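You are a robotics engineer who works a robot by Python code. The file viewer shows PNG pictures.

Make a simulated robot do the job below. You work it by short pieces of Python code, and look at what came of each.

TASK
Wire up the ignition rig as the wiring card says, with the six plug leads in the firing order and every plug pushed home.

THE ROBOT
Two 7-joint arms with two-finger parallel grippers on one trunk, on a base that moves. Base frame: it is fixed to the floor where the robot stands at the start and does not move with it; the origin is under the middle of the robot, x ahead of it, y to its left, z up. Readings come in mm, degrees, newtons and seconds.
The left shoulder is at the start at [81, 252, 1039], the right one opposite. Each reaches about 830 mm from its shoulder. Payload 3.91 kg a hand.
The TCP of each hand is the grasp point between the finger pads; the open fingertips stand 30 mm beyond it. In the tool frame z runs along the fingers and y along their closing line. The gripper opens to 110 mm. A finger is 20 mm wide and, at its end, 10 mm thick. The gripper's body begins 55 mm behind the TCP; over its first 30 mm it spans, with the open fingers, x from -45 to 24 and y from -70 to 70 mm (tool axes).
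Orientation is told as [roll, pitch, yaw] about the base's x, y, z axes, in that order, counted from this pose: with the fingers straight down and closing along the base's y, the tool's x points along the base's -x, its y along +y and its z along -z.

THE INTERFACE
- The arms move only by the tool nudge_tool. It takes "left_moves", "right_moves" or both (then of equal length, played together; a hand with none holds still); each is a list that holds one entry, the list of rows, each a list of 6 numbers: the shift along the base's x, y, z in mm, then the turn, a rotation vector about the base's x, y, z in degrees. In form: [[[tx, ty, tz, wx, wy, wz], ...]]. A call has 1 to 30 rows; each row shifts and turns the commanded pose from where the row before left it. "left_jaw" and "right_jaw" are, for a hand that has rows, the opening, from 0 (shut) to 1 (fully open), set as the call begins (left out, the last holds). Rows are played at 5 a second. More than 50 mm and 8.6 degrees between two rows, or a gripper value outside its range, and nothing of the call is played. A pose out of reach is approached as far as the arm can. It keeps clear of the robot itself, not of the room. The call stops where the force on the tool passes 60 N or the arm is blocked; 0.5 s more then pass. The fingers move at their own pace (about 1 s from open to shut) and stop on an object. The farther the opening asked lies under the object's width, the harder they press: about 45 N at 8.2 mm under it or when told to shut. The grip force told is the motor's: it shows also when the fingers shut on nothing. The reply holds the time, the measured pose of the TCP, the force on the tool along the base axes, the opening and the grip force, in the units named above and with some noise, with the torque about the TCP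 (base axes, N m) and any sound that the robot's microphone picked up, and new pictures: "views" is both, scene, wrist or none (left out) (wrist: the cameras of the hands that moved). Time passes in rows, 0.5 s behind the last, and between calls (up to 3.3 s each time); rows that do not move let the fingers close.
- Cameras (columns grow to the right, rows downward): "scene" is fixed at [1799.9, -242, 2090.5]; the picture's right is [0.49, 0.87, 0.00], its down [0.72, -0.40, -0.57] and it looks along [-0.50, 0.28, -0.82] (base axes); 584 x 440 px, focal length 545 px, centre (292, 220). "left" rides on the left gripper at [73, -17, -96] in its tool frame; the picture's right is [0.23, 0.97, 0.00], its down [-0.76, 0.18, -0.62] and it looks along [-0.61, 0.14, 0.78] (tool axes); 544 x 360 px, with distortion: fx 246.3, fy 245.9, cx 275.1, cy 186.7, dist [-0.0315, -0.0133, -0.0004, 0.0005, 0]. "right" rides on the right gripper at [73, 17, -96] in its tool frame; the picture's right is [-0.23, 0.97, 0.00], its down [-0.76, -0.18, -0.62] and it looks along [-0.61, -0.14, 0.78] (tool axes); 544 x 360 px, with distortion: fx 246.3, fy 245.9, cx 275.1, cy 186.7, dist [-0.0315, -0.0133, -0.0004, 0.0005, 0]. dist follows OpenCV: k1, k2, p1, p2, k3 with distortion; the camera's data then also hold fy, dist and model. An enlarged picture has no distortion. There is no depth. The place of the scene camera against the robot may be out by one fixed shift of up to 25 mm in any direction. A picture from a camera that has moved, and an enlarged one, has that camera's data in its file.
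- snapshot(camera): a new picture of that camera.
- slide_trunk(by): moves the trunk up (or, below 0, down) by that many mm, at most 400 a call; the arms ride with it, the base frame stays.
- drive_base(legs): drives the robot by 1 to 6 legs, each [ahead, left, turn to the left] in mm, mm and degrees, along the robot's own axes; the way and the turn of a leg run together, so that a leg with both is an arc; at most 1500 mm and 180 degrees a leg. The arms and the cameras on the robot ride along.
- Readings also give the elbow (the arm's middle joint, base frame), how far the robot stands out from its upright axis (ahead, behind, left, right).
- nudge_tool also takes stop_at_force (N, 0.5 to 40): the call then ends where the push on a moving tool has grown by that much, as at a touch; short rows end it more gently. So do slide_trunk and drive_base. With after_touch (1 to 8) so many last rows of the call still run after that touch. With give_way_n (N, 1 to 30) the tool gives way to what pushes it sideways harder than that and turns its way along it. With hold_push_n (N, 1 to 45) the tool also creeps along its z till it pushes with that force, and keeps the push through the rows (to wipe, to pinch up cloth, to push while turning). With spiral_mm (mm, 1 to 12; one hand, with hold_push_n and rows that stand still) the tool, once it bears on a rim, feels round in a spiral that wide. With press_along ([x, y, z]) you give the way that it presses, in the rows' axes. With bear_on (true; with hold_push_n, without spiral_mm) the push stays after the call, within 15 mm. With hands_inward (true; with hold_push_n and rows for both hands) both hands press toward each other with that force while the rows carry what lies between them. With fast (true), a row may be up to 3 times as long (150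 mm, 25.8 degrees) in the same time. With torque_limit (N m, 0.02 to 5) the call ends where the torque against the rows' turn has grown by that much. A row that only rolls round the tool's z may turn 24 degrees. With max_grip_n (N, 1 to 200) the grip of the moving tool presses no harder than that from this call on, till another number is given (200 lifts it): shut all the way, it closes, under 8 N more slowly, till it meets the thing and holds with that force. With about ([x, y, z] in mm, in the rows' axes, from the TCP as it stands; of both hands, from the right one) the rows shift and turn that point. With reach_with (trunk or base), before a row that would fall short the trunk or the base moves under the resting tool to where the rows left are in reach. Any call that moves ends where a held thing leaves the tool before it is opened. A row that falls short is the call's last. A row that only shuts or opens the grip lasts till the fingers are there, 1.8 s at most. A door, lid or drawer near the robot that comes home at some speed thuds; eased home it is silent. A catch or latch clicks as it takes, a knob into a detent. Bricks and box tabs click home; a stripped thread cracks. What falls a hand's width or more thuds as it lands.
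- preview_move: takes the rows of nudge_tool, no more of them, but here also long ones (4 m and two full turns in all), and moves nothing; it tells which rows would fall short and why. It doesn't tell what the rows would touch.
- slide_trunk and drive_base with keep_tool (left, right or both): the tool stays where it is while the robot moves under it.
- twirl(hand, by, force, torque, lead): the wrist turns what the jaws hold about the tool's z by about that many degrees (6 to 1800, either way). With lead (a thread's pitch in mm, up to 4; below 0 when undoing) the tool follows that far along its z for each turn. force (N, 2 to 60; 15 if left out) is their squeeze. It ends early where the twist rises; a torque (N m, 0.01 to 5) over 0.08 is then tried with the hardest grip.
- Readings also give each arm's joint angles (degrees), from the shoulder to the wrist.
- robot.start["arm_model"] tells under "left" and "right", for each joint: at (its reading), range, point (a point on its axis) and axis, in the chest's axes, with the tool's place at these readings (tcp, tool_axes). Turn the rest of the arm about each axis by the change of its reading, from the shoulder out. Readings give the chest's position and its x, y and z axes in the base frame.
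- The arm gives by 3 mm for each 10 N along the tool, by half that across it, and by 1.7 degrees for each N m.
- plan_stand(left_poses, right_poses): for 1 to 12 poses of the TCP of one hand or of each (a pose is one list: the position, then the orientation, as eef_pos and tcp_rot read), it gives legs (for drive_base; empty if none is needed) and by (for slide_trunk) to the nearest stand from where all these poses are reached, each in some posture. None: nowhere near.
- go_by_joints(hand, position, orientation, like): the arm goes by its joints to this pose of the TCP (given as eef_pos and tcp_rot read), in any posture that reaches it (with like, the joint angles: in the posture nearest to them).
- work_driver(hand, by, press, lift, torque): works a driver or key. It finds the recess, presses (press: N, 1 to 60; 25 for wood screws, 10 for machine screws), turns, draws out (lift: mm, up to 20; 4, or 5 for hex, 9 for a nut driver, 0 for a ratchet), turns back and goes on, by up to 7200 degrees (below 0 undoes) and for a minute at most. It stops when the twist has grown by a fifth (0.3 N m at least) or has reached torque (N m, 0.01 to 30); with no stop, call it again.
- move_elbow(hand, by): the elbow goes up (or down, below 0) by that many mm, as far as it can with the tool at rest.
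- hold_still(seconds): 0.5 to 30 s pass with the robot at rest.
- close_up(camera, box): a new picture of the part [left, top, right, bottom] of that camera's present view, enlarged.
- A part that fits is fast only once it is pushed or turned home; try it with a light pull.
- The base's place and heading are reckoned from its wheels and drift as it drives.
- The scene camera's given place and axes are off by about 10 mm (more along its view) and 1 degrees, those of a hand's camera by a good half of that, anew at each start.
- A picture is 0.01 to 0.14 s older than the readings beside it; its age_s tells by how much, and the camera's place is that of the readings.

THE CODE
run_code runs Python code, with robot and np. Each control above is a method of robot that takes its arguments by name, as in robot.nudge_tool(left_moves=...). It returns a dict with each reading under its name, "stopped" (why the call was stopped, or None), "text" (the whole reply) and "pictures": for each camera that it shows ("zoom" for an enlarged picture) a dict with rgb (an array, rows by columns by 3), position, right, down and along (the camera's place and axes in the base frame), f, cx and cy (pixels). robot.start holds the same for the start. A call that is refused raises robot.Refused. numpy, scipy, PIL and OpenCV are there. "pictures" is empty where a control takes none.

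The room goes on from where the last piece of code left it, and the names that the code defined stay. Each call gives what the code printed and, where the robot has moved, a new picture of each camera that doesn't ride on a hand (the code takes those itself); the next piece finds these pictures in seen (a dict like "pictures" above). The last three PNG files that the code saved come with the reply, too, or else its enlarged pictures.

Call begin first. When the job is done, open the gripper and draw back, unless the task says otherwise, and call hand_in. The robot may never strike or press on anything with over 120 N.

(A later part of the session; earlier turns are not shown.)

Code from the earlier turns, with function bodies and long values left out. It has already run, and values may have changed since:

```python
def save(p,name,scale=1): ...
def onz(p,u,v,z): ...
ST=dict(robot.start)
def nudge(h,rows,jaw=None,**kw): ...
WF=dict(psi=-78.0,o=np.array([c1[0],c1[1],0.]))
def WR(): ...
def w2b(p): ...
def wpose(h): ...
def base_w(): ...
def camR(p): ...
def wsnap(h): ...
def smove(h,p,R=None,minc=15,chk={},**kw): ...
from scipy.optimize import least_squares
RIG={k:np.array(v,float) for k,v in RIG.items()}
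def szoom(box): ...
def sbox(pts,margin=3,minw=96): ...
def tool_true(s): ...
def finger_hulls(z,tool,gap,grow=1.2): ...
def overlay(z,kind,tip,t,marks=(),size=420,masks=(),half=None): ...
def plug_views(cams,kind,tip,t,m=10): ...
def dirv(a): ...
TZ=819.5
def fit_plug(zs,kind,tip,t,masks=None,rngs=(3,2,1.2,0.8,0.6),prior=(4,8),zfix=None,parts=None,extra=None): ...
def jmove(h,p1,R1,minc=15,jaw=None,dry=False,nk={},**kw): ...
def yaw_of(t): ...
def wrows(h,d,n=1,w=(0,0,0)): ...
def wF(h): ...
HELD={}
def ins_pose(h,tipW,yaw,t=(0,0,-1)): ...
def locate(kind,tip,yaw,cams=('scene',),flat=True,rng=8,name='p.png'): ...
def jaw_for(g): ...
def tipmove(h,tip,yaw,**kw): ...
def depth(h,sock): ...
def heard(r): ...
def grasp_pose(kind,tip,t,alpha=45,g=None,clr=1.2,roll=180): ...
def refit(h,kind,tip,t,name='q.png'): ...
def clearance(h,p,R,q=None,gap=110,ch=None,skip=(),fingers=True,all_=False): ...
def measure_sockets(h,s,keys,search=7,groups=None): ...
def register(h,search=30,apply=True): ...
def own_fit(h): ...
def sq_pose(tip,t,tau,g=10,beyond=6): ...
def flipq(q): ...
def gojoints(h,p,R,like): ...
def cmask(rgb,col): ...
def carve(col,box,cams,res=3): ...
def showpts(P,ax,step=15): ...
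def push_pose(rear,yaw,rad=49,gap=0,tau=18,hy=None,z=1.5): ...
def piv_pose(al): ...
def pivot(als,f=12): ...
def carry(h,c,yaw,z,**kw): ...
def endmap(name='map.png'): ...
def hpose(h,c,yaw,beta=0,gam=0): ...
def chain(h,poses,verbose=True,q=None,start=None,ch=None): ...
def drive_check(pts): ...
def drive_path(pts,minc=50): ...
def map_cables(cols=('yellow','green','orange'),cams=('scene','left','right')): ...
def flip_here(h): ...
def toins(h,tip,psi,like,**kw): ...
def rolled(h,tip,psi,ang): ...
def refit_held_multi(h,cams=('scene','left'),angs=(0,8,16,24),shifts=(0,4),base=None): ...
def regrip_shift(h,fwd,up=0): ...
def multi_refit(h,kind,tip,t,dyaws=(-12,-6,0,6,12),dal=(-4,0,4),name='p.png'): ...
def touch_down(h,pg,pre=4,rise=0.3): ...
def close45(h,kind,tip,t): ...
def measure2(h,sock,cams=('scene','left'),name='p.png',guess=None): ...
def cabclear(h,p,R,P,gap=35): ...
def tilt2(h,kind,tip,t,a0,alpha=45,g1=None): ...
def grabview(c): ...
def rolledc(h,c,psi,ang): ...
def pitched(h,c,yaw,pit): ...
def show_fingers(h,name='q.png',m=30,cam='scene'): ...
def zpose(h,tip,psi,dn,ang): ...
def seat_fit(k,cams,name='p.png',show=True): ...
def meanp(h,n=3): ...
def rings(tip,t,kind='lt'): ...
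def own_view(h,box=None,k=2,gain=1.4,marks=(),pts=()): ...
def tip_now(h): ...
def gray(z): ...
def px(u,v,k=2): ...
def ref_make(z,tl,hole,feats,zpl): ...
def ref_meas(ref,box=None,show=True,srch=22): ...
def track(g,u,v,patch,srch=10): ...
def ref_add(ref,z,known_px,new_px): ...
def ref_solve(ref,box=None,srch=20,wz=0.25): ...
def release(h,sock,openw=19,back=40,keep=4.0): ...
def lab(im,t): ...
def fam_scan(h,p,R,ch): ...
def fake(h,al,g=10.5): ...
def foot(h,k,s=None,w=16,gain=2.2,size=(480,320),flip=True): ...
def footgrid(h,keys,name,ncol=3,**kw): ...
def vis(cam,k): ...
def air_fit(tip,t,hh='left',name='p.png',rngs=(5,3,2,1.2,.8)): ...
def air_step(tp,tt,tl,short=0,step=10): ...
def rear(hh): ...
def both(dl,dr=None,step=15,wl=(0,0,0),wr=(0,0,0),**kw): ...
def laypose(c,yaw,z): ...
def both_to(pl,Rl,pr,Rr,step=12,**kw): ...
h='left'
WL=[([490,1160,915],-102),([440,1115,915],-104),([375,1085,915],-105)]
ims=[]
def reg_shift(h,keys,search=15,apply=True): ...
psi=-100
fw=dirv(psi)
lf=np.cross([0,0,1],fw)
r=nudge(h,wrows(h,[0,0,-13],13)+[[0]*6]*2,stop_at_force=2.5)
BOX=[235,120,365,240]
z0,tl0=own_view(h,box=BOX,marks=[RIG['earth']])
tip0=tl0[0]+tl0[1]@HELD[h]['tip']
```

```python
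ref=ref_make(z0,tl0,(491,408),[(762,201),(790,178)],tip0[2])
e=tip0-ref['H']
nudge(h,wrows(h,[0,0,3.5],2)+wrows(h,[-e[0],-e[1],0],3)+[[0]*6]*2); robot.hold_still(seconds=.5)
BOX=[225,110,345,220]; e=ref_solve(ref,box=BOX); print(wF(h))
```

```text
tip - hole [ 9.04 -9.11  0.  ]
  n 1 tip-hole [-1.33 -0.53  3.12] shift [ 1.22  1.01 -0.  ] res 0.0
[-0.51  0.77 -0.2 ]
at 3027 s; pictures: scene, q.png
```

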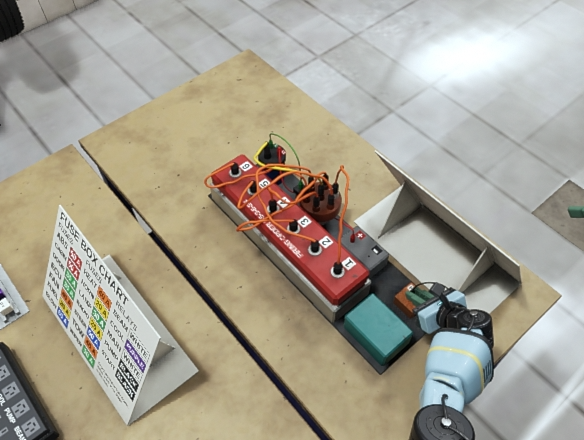

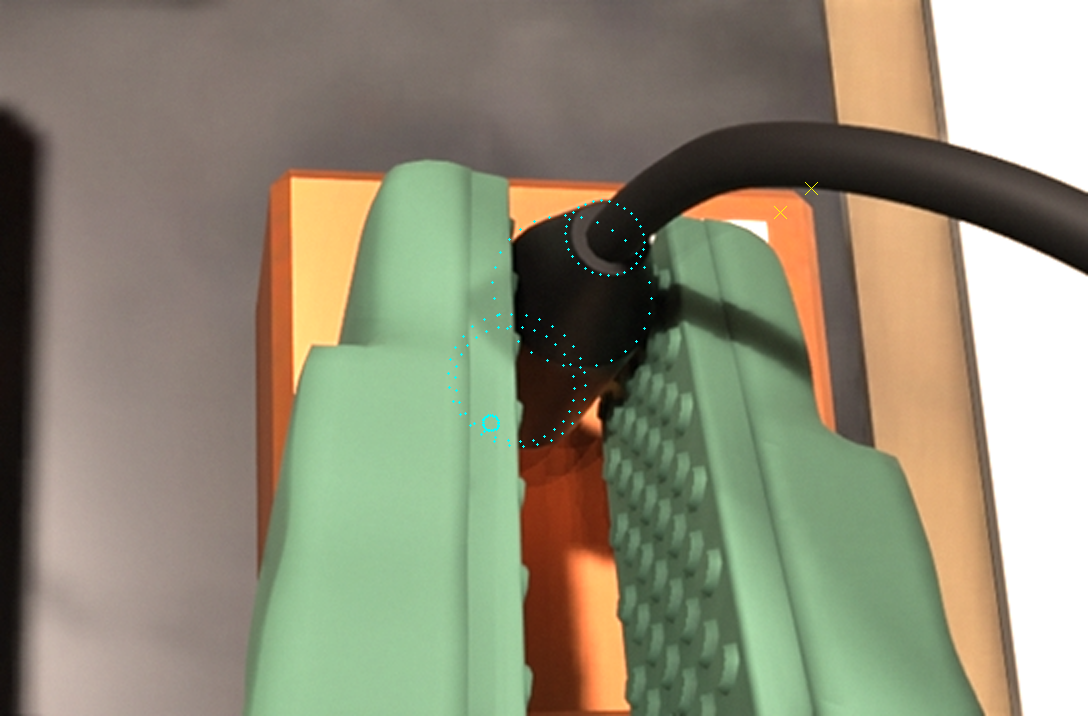

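```python
zz,tl=own_view(h,box=BOX); ref_add(ref,zz,(767,221),(290,179))
for i in range(4):
    e=ref_solve(ref,box=BOX)
    if np.linalg.norm(e[:2])<0.55: break
    nudge(h,wrows(h,[-e[0],-e[1],0],1)+[[0]*6]*2); robot.hold_still(seconds=.5)
p,R=tool_true(wsnap(h)); print(np.degrees((R@HELD[h]['t'])[:2]))
```

```text
n 2 tip-hole [-1.84 -1.16  2.01] shift [1.72 1.64 1.11] res 0.27
  n 3 tip-hole [0.09 3.23 9.8 ] shift [-0.2  -2.17 -5.06] res 10.0
  n 3 tip-hole [ 0.48 -2.78  1.85] shift [0.8  0.57 3.13] res 1.05
  n 3 tip-hole [0.24 3.12 9.85] shift [-0.41 -0.92 -6.08] res 10.01
[ 0.53 -0.11]
at 3033 s; pictures: scene, q.png
```

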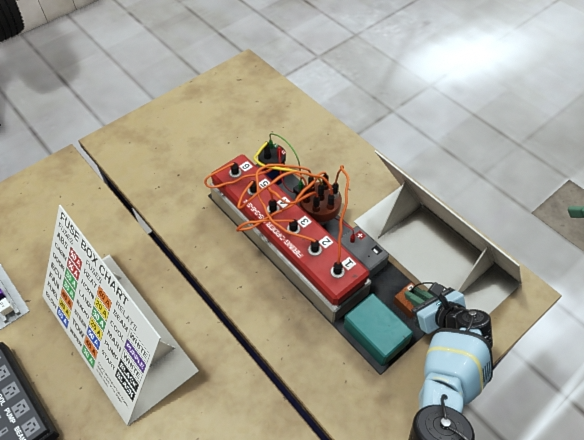

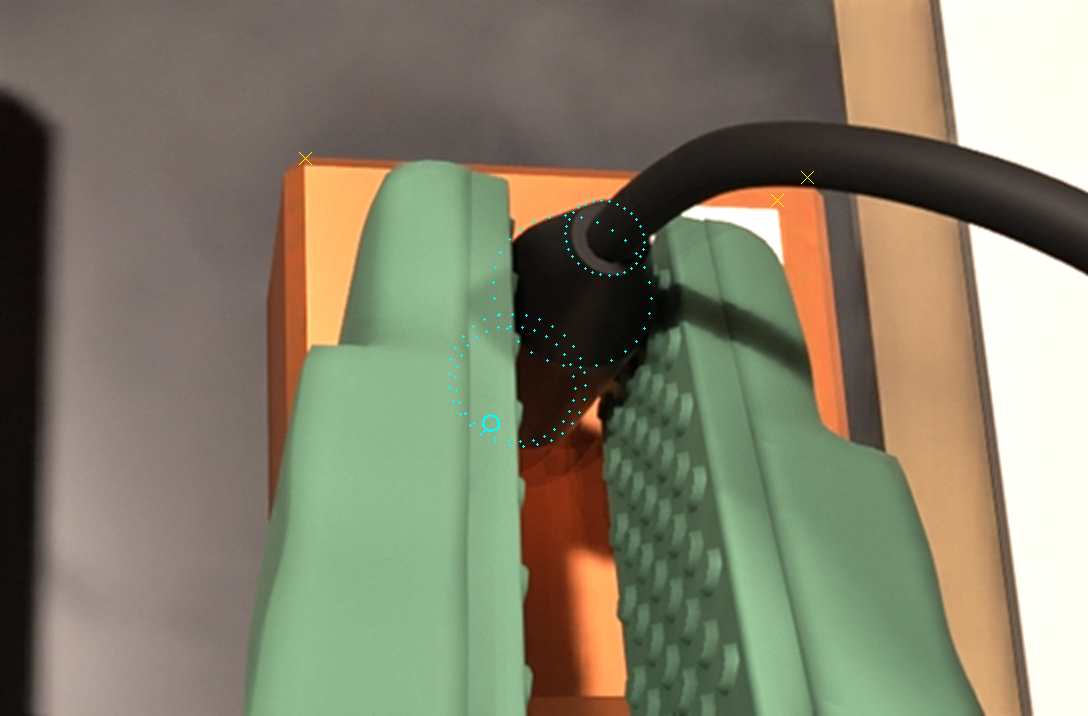

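```python
del ref['F'][1]
for i in range(4):
    e=ref_solve(ref,box=BOX,wz=0.8)
    if e is None or np.linalg.norm(e[:2])<0.55: break
    nudge(h,wrows(h,[-e[0]*.85,-e[1]*.85,0],1)+[[0]*6]*2); robot.hold_still(seconds=.5)
e=ref_solve(ref,box=BOX,wz=0.8)
```

```text
n 2 tip-hole [-0.19 -5.53 -6.49] shift [ 0.82  4.56 10.03] res 6.36
  n 2 tip-hole [-0.48  2.18  1.79] shift [0.82 1.92 1.14] res 0.54
  n 2 tip-hole [0.1  0.62 2.48] shift [-0.24  0.17  2.08] res 0.9
  n 2 tip-hole [0.17 0.56 2.52] shift [-0.3   0.21  2.05] res 0.88
  n 2 tip-hole [ 0.22 -0.89  3.36] shift [1.05 1.33 2.08] res 0.93
at 3038 s; pictures: scene, q.png
```

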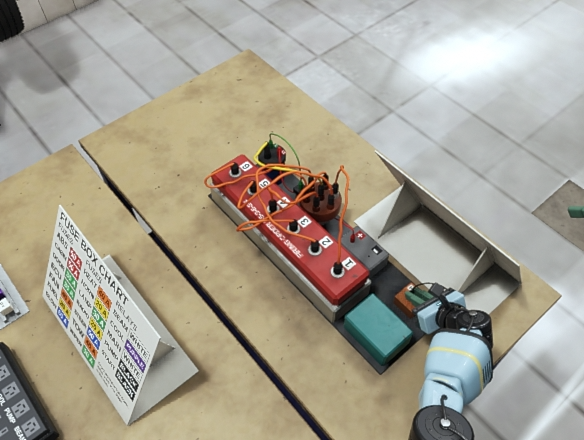

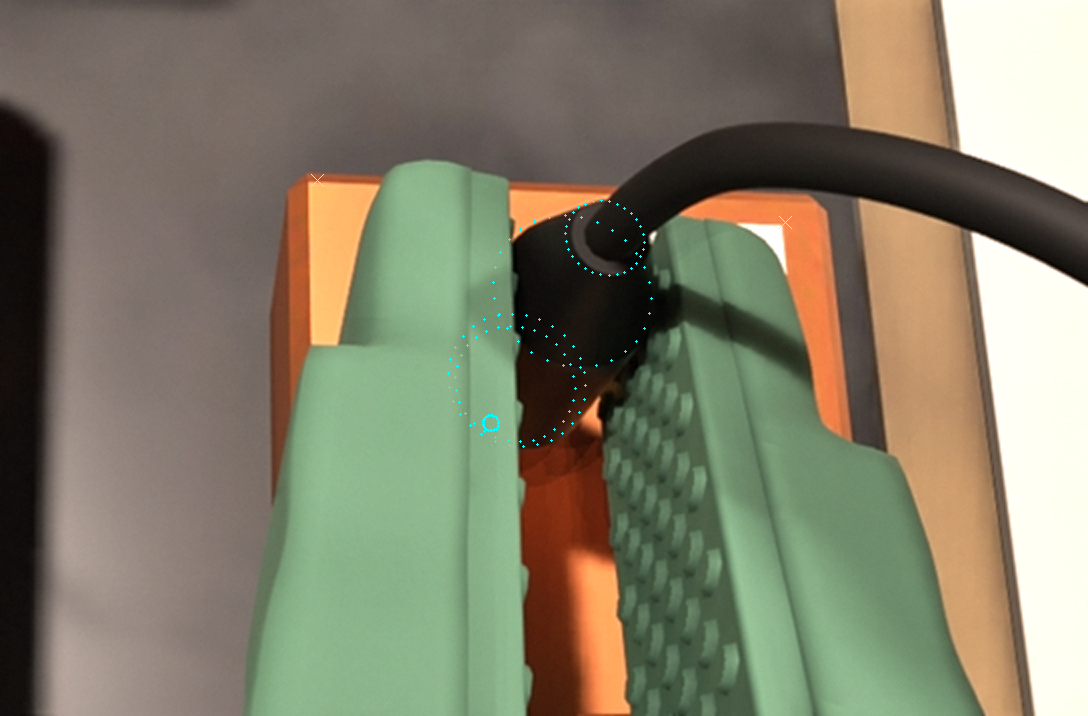

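```python
def dd(): p,R=wpose(h); return round(float(ref['H'][2]-(p+R@HELD[h]['tip'])[2]),1)
print(dd())
r=nudge(h,wrows(h,[0,0.4,-8],8)+[[0]*6]*2,stop_at_force=3); print(bool(r['stopped']),wF(h),dd(),heard(r))
for i in range(6):
    F=wF(h); lat=np.clip(F[:2]*0.15,-0.5,0.5)*(np.abs(F[:2])>1.2)
    r=nudge(h,wrows(h,[lat[0],lat[1],-1.0],1)+[[0]*6]*2); F=wF(h); print(dd(),F,heard(r))
    if F[2]>6.5: break
e=ref_solve(ref,box=BOX,wz=0.3)
```

```text
-4.7
True [-0.19 -0.67  0.2 ] 2.8 []
2.9 [-0.7   0.09  2.2 ] []
3.1 [0.56 0.88 3.1 ] []
4.7 [-0.6   0.06  2.  ] []
4.7 [ 0.33 -0.3   3.2 ] []
4.9 [ 0.7  -0.09  4.4 ] []
6.1 [ 0.65 -0.28  6.2 ] []
  n 2 tip-hole [-0.62 -1.84 -8.5 ] shift [0.57 1.69 1.82] res 1.83
at 3046 s; pictures: scene, q.png
```

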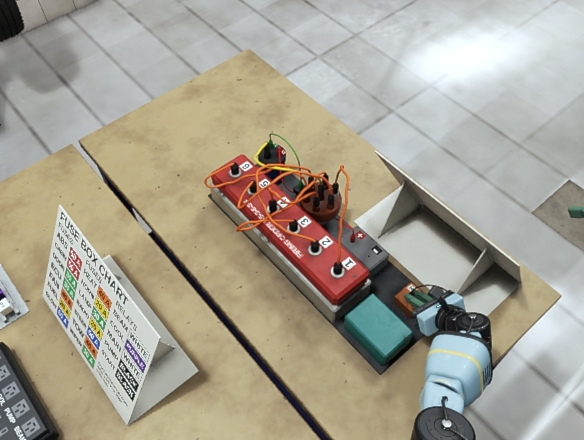

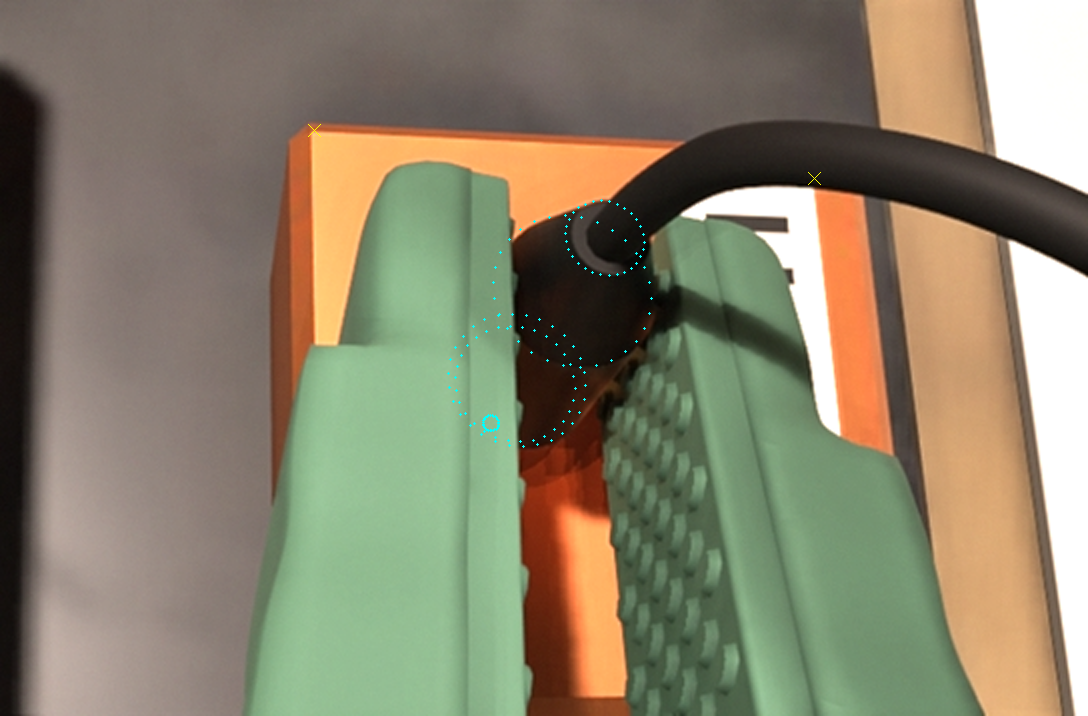

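```python
def push2(h,fmax=20,step=1.2,n=16):
    sn=False
    for i in range(n):
        F=wF(h); lat=np.clip(F[:2]*0.08,-0.5,0.5)*(np.abs(F[:2])>1.5)
        r=nudge(h,wrows(h,[lat[0],lat[1],-step],2)+[[0]*6]*2); F=wF(h); hd=heard(r); print('  d',dd(),'F',F,hd)
        sn|=any('snap' in x or 'click' in x for x in hd)
        if (sn and F[2]>15) or F[2]>fmax or np.linalg.norm(F[:2])>12 or r['stopped']: break
    return sn
print(push2(h)); zz,tl=own_view(h,box=BOX); save(szoom(sbox([RIG['earth']+[0,0,15]],minw=50)),'a.png',1.5)
```

```text
d 5.9 F [0.72 0.73 8.3 ] []
  d 7.8 F [1.78 2.31 9.  ] []
  d 7.8 F [1.31 1.71 9.4 ] []
  d 9.5 F [0.64 1.17 7.1 ] []
  d 9.5 F [0.97 0.87 6.9 ] ['heard: snap']
  d 10.0 F [0.56 0.16 8.4 ] []
  d 10.1 F [ 1.47  1.56 11.4 ] []
  d 10.1 F [ 0.41  1.86 13.2 ] []
  d 10.1 F [ 0.23  0.46 15.2 ] []
True
at 3055 s; pictures: scene, q.png, a.png
```

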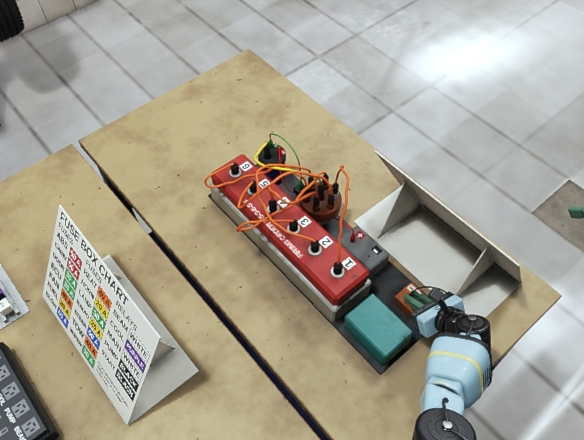

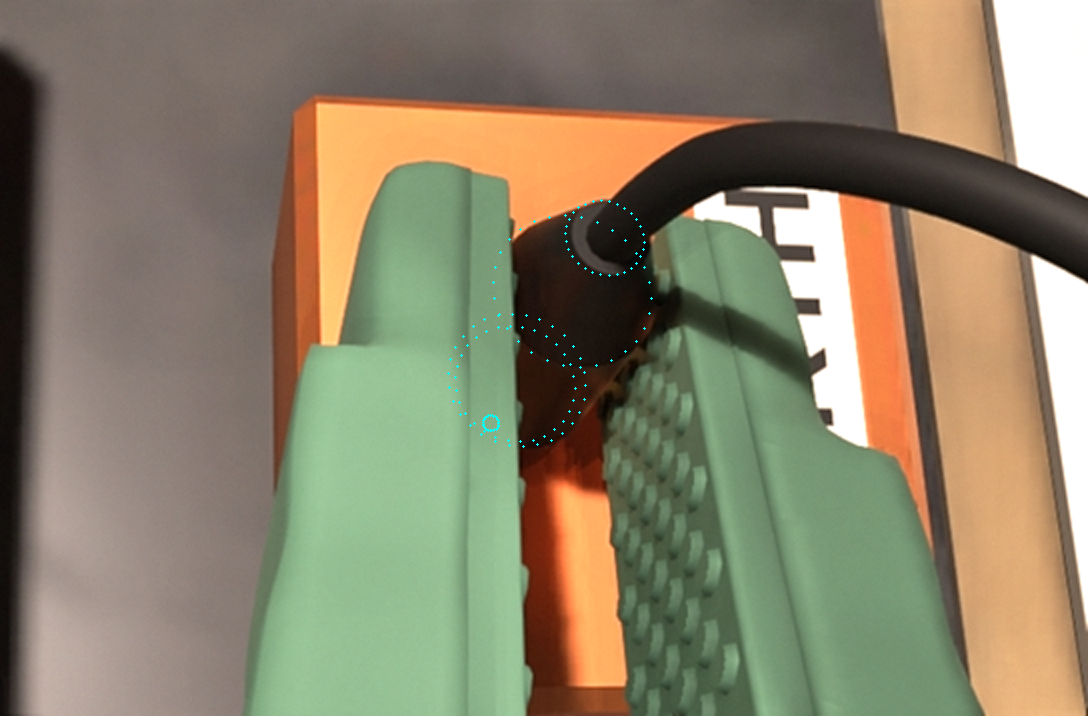

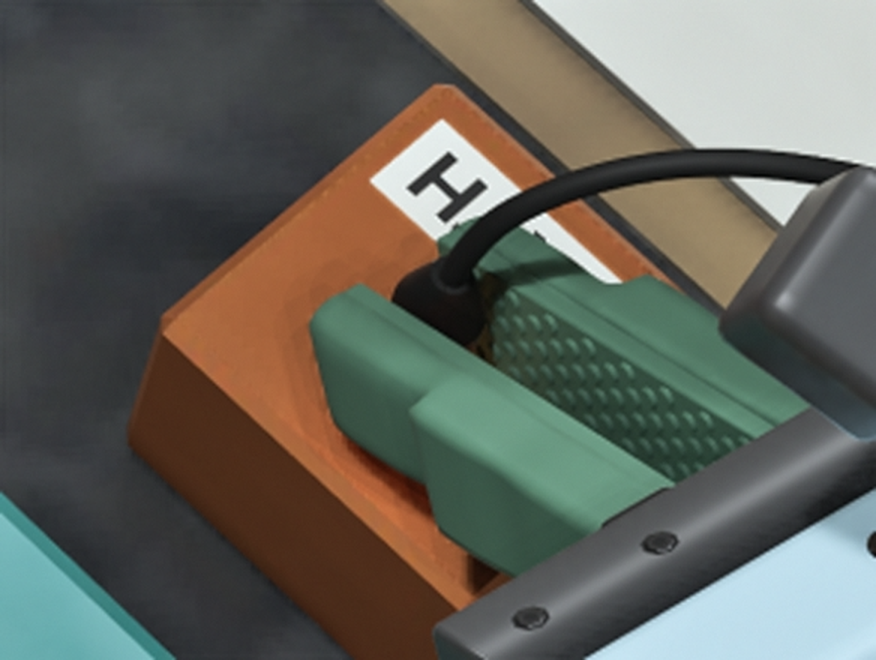

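```python
release(h,'earth',openw=20,back=40)
save(seat_fit('earth',['scene','left','right']),'p.png',1.7); save(wsnap(h),'l.png',2)
```

```text
ease 13.0 [-1.16 -0.82  3.1 ]
left W [ 312.31 1122.83  914.7 ] z [-0.14, -0.81, -0.57] x [-0.11, -0.56, 0.82] F [-0.17  0.15 -0.7 ] gap 20.4 g 0.0 q [87, 10, -108, 86, 15, -64, -82] elb [ 613. 1344. 1143.] stop None
[]
no fix left
at 3062 s; pictures: scene, p.png, l.png
```

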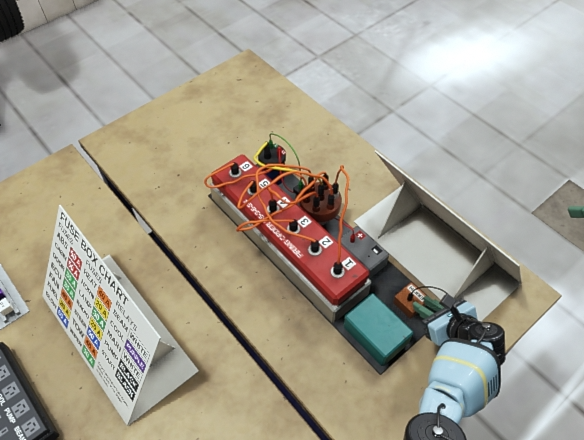

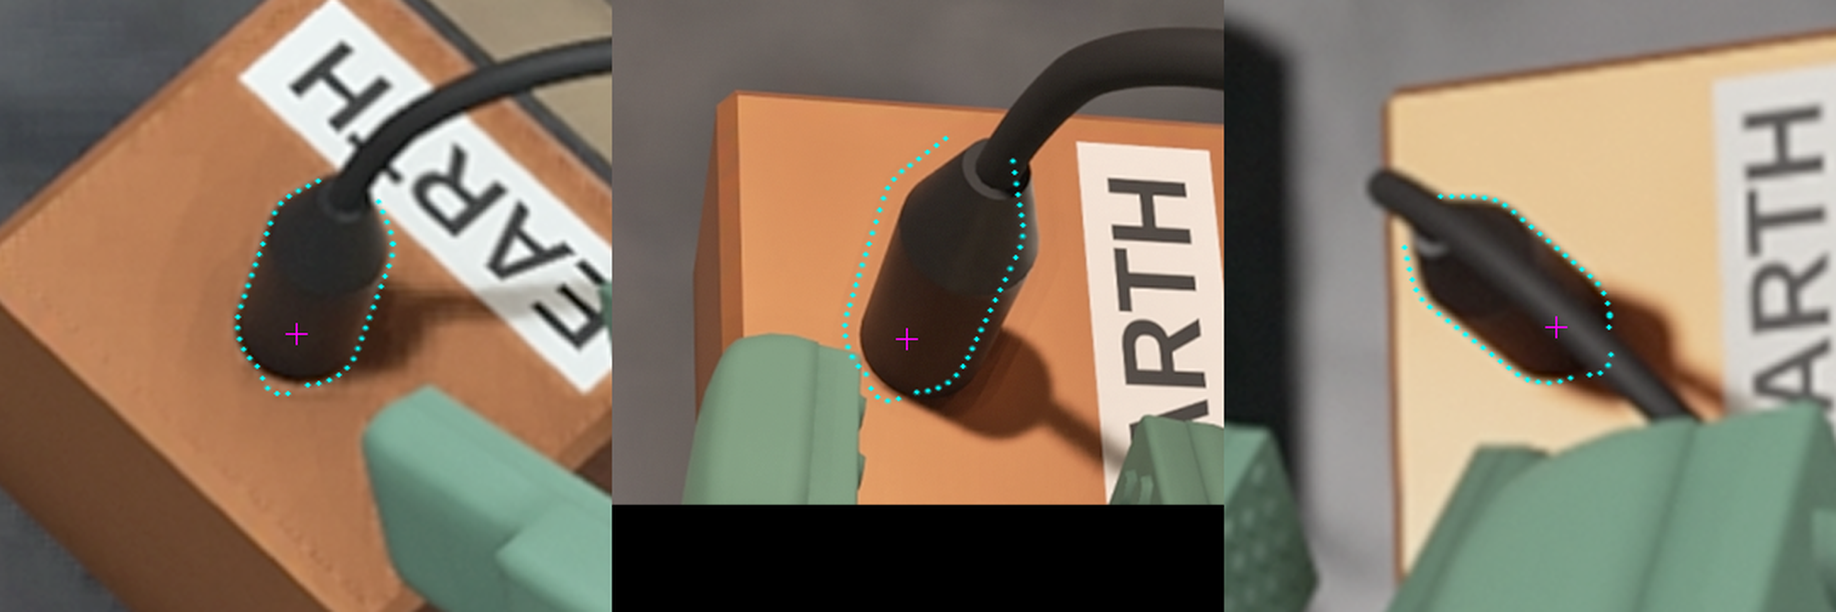

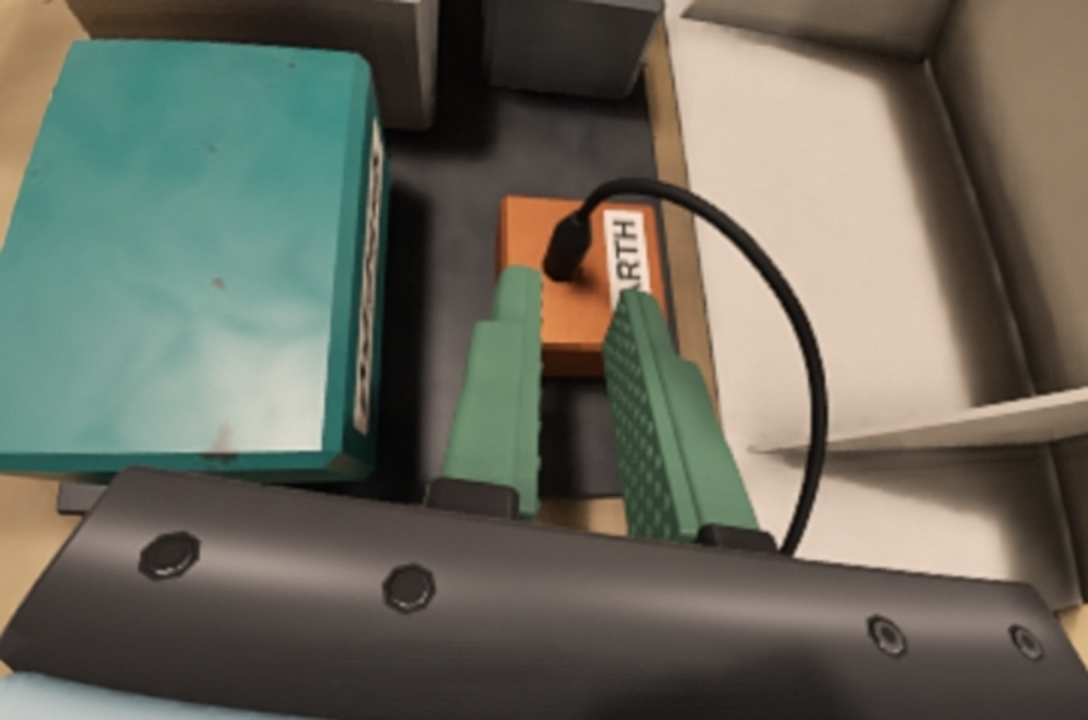

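```python
p,R=wpose(h)
smove(h,p+[25,20,40],R,step=10,stop_at_force=3); smove(h,np.array([450,1190,1040.]),R,step=15,stop_at_force=3); robot.hold_still(seconds=1)
z=szoom([385,265,505,385]); save(z,'a.png',1.8); save(wsnap(h),'l.png',2); save(wsnap('right'),'r.png',2)
```

```text
left W [ 337.61 1144.04  955.8 ] z [-0.14, -0.81, -0.57] x [-0.11, -0.56, 0.82] F [-0.36  0.2   0.4 ] gap 20.4 g 0.0 q [91, 16, -107, 98, 17, -69, -82] elb [ 652. 1340. 1167.] stop None
left W [ 449.25 1186.94 1040.7 ] z [-0.14, -0.81, -0.57] x [-0.11, -0.56, 0.82] F [ 0.29 -0.08 -0.2 ] gap 20.4 g 0.1 q [101, 39, -106, 124, 22, -73, -86] elb [ 773. 1382. 1227.] stop None
at 3072 s; pictures: scene, a.png, l.png, r.png
```

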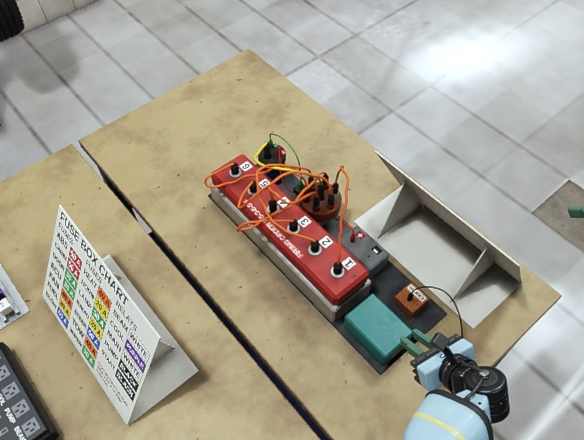

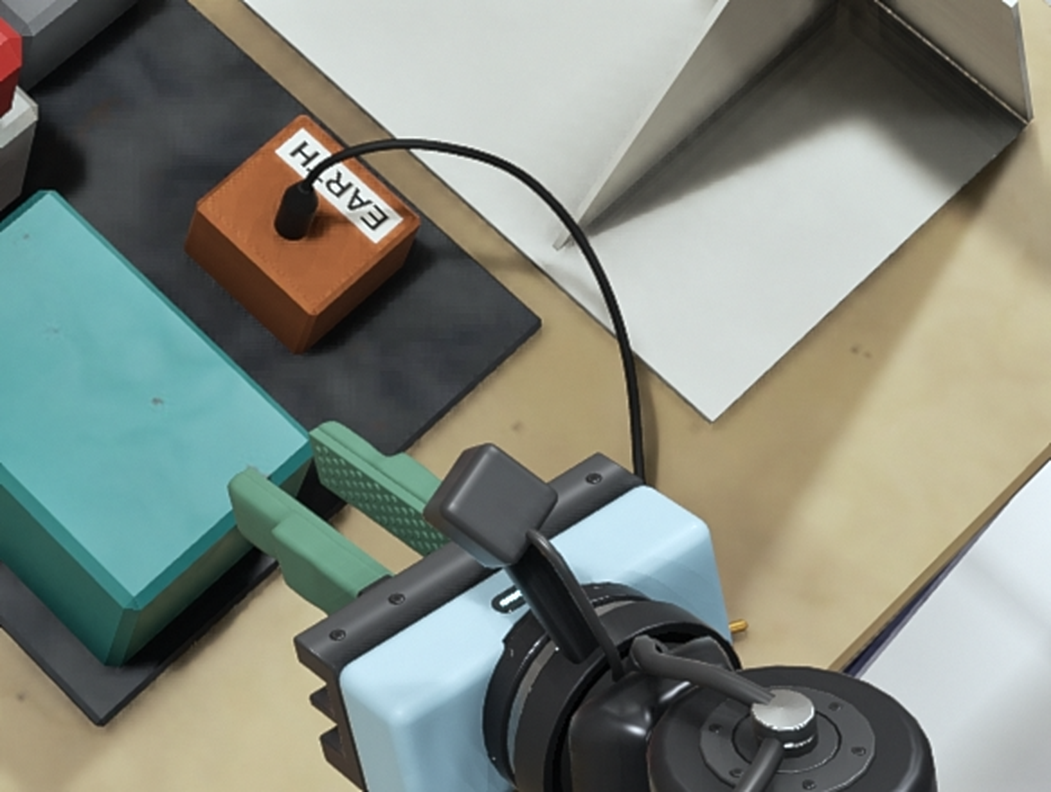

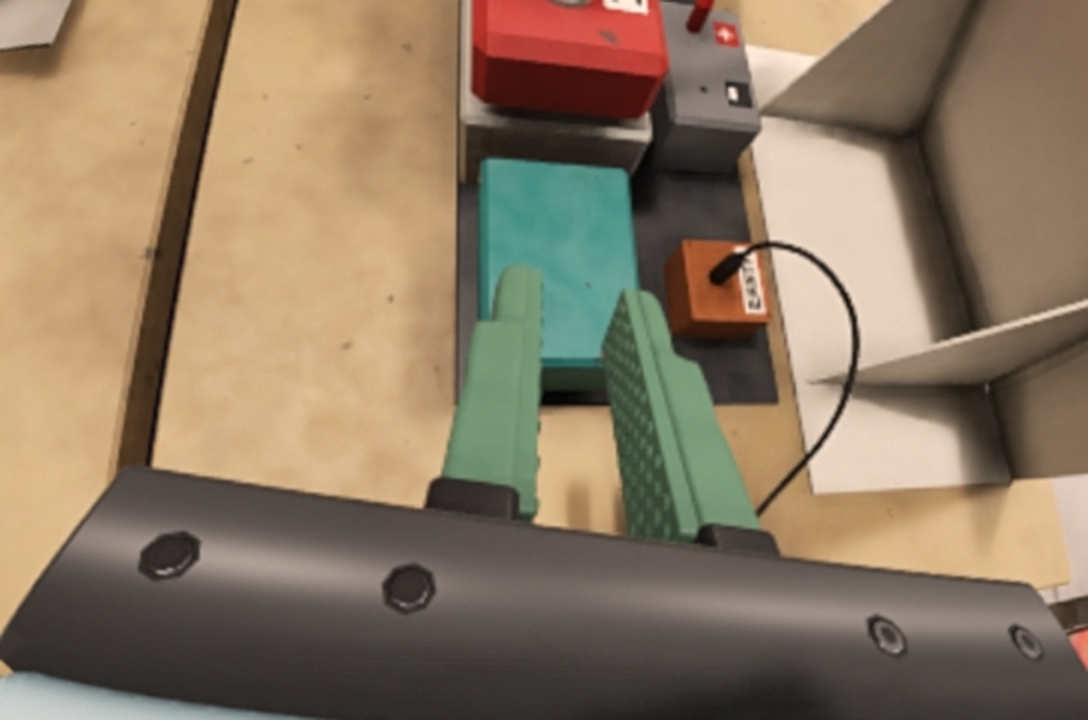

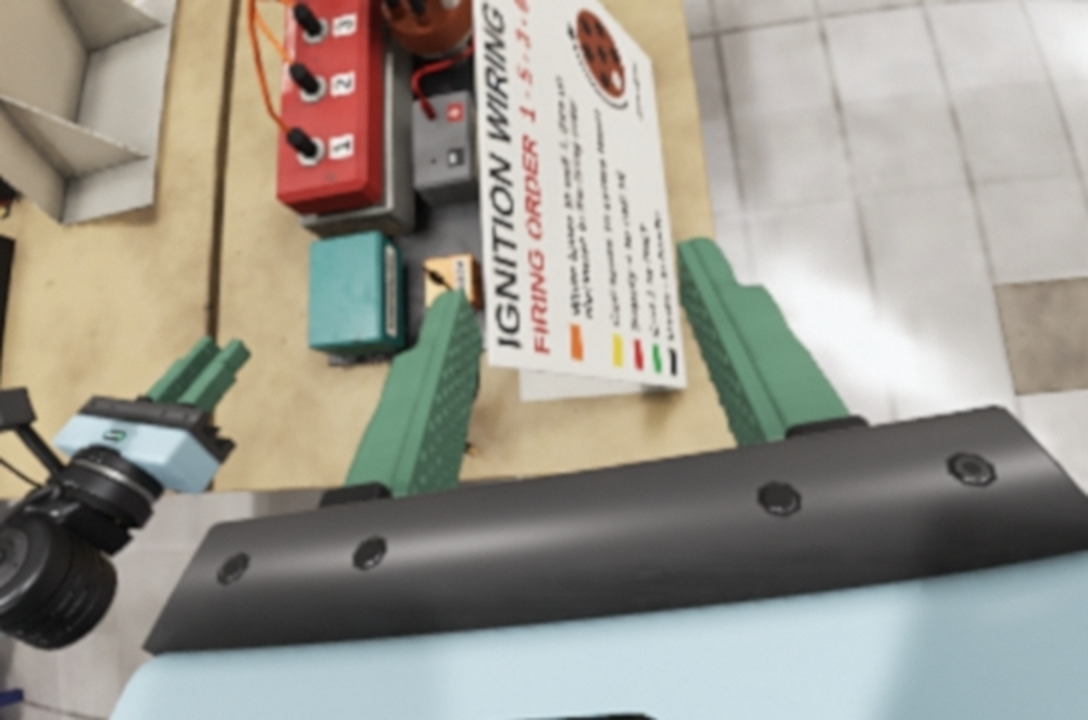

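```python
A=onz(z,746/1.8,626/1.8,826); print(A)
smove(h,np.array([500,1100,1060.]),R,step=20,stop_at_force=3); robot.hold_still(seconds=.5)
z=szoom([400,270,510,380]); save(z,'a.png',1.8)
```

```text
[ 280.33 1274.75  826.  ]
left W [ 501.37 1101.79 1060.5 ] z [-0.14, -0.81, -0.57] x [-0.11, -0.56, 0.82] F [ 0.26  0.55 -0.3 ] gap 20.4 g 0.0 q [105, 43, -106, 109, 30, -56, -97] elb [ 791. 1396. 1247.] stop None
at 3077 s; pictures: scene, a.png
```

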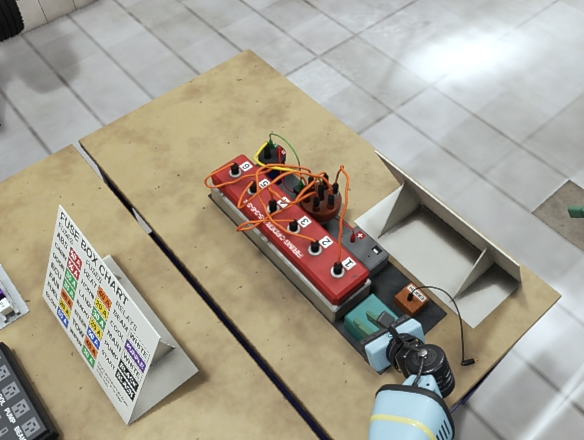

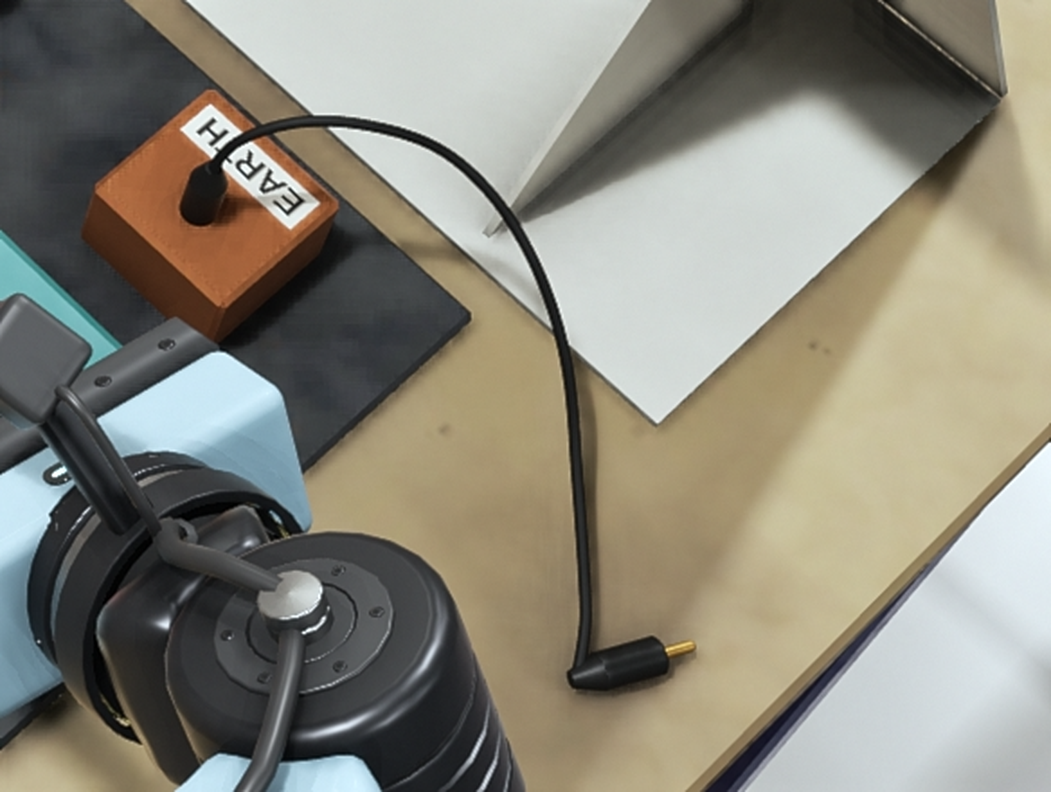

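```python
A=onz(z,695/1.8,646/1.8,826); B=onz(z,572/1.8,679/1.8,826); print(A,B,yaw_of(A-B))
tK,dK=locate('lt',A,yaw_of(A-B),cams=('scene',),flat=True)
pg,Rg=grasp_pose('lt',tK,dK,55,g=11); print(clearance(h,pg,Rg,gap=24,all_=True),fam_scan(h,pg,Rg,None))
P=pg+[30,10,130]; b=fam_scan(h,P,Rg,None); print(b); c=jmove(h,P,Rg,q1=b[1][3],dry=True)
```

```text
[ 279.85 1274.78  826.  ] [ 318.95 1255.85  826.  ] 154.16200559854624
lt tip [ 279.84 1273.3   826.  ] yaw 158.0 pitch 0.0 [(114, 81)]
[(1.2, 'table', [10.0, -12.0, 30.0]), (36.9, 'teal', [24.0, 70.0, -85.0]), (75.0, 'earth', [24.0, 70.0, -55.0])] [(107, 43, 123, [75, 20, -91, 79, -82, 55, 118]), (107, 43, 123, [75, 20, -91, 79, 98, -55, -62])]
[(113, 45, 238, [96, 29, -99, 97, -69, 54, 127]), (118, 47, 238, [96, 29, -99, 97, 111, -54, -53])]
{'ok': True, 'clear': (107.9, 'teal', [10.0, -20.0, 30.0]), 'other': 256, 'margin': 34, 'jump': 6, 'q1': [96, 29, -99, 97, 111, -54, -53], 'n': 16}
at 3077 s; pictures: p.png
```

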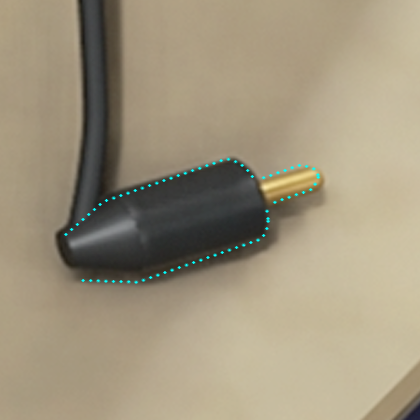

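```python
tK=np.array([279.7,1274.5,TZ+6.5]); dK=dirv(154.5); pg,Rg=grasp_pose('lt',tK,dK,55,g=11); P=pg+[30,10,130]
jmove(h,P,Rg,q1=b[1][3],jaw=jaw_for(25),nk=dict(stop_at_force=5))
smove(h,pg+[0,0,35],Rg,step=15,minc=8,stop_at_force=3); robot.hold_still(seconds=.5)
tb,tt_=refit(h,'lt',tK,dK,name='a.png'); save(wsnap(h),'l.png',2); show_fingers(h,'q.png')
```

```text
left W [ 344.99 1266.32  979.4 ] z [-0.52, 0.25, -0.82] x [0.74, -0.35, -0.57] F [-0.17  0.88 -0.2 ] gap 25.3 g 0.1 q [87, 28, -88, 94, 105, -64, -55] elb [ 719. 1363. 1164.] stop None
left W [ 317.62 1257.83  886.7 ] z [-0.52, 0.25, -0.82] x [0.74, -0.35, -0.57] F [-0.06  0.54 -1.  ] gap 25.3 g 0.0 q [79, 20, -91, 81, 101, -59, -63] elb [ 676. 1363. 1116.] stop None
refit [ 275.2  1274.84  826.01] 154.4 [(92, 67)]
at 3092 s; pictures: scene, a.png, l.png, q.png
```

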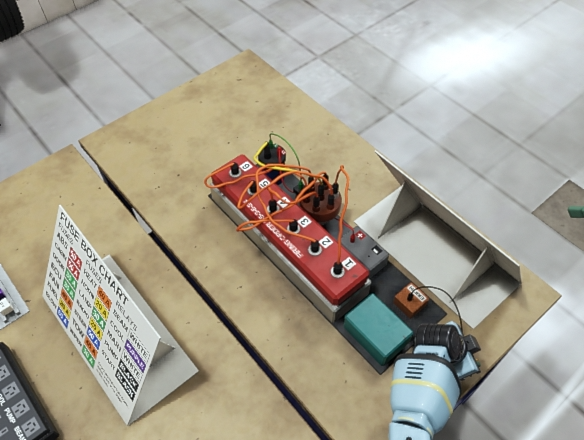

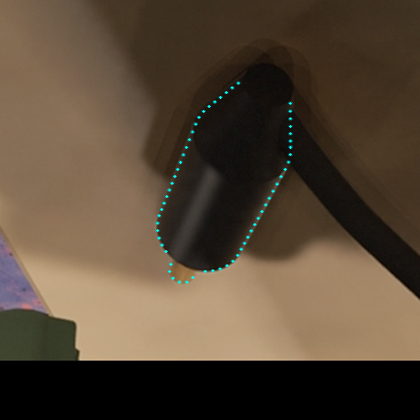

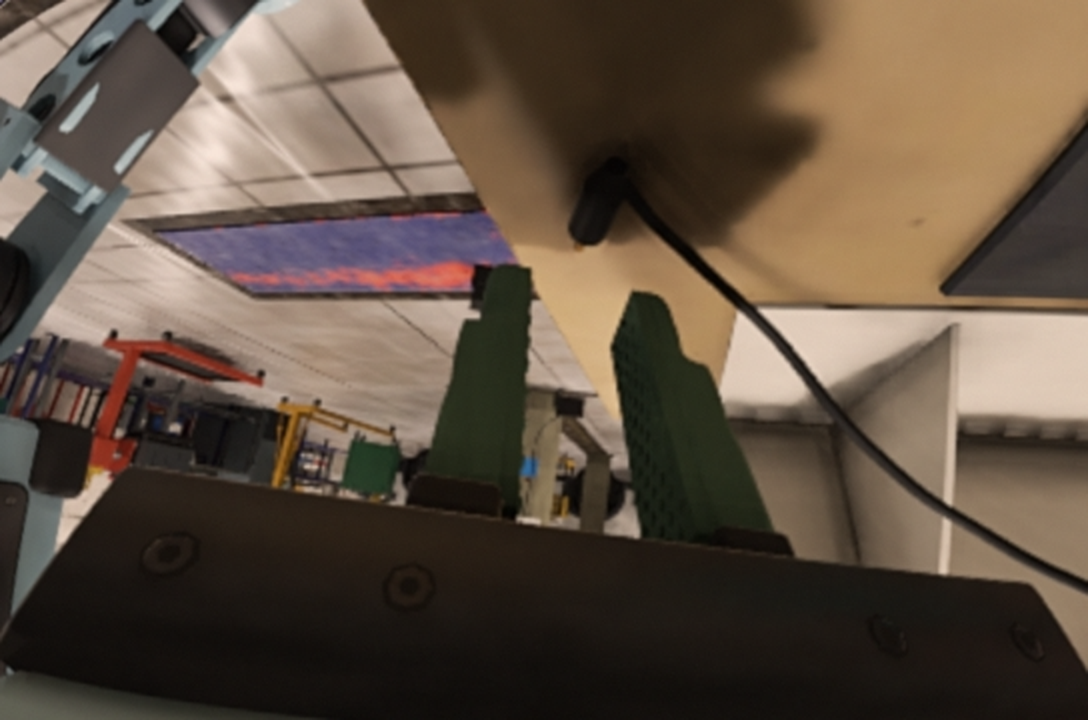

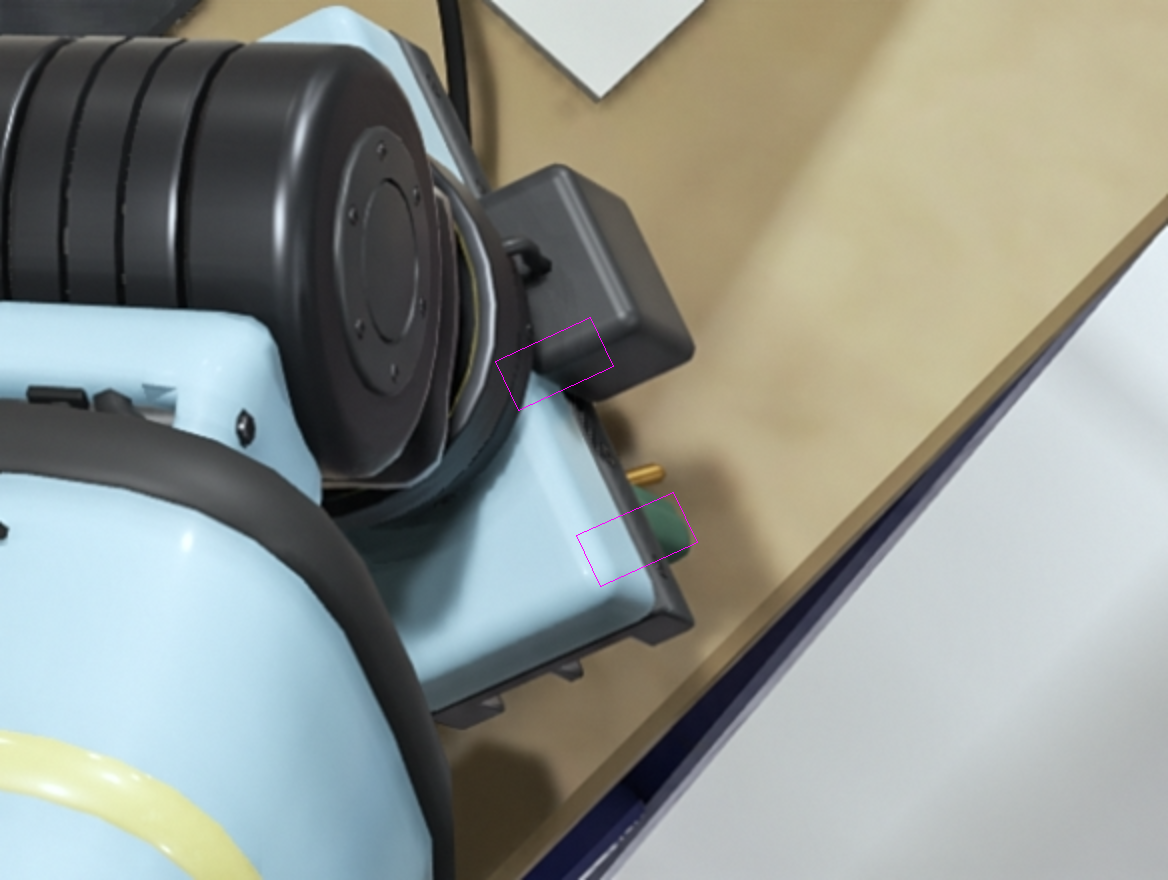

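```python
tK2=tK+np.cross([0,0,1],dK)*((tb-tK)@np.cross([0,0,1],dK)); print(tK2)
nudge(h,[[0]*6]*2,jaw=jaw_for(22)); pg,Rg=grasp_pose('lt',tK2,dK,55,g=11.3)
smove(h,pg+[0,0,12],Rg,step=8,minc=3,stop_at_force=3); print(touch_down(h,pg,pre=6,rise=0))
for i in range(3):
    if wF(h)[2]>1.0: break
    nudge(h,wrows(h,[0,0,-0.5],1)+[[0]*6]*2)
robot.hold_still(seconds=.5); print(wF(h))
def table_fit(h,tip,t,rng=(3,2,1.2,.8)):
    s=wsnap(h); tl=tool_true(s); p,R=tl; zc=min((p+R@np.array([x,0,30]))[2] for x in(-10,10)); z0_=zc+0.5+6.5; tip=np.r_[tip[:2],z0_]
    zs=plug_views([h],'lt',tip,t); m=[finger_hulls(zs[0],tl,ST[h+'_finger_gap'],1)]
    tp,tt,info=fit_plug(zs,'lt',tip,t,m,rngs=rng,prior=(5,4),zfix=z0_); a,b_=R.T@(tp-p),R.T@tt
    print('corner z',round(zc,1),'tip',tp,'yaw',round(yaw_of(tt),1),info,'tool',a,b_,'g',round(float((a-[0,0,30])@b_-12),1))
    im=overlay(zs[0],'lt',tp,tt,masks=m[0],size=600); save(np.clip(im*1.6,0,255),'a.png'); return a,b_
a_,b_=table_fit(h,tK2,dK); show_fingers(h,'q.png')
```

```text
[ 279.   1273.03  826.  ]
left W [ 312.56 1254.57  862.7 ] z [-0.52, 0.25, -0.82] x [0.74, -0.35, -0.57] F [-0.54 -0.06 -0.1 ] gap 22.4 g 0.2 q [78, 18, -92, 77, 102, -57, -66] elb [ 665. 1365. 1103.] stop None
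touch True [0.87 0.19 2.49] F [-0.02 -0.82  0.5 ]
False
[ 0.19 -0.05  2.9 ]
corner z 822.7 tip [ 272.59 1275.81  829.69] yaw 161.0 [(55, 38)] tool [-26.69   1.87  47.15] [-0.81  0.11  0.57] g 19.7
at 3099 s; pictures: scene, a.png, q.png
```

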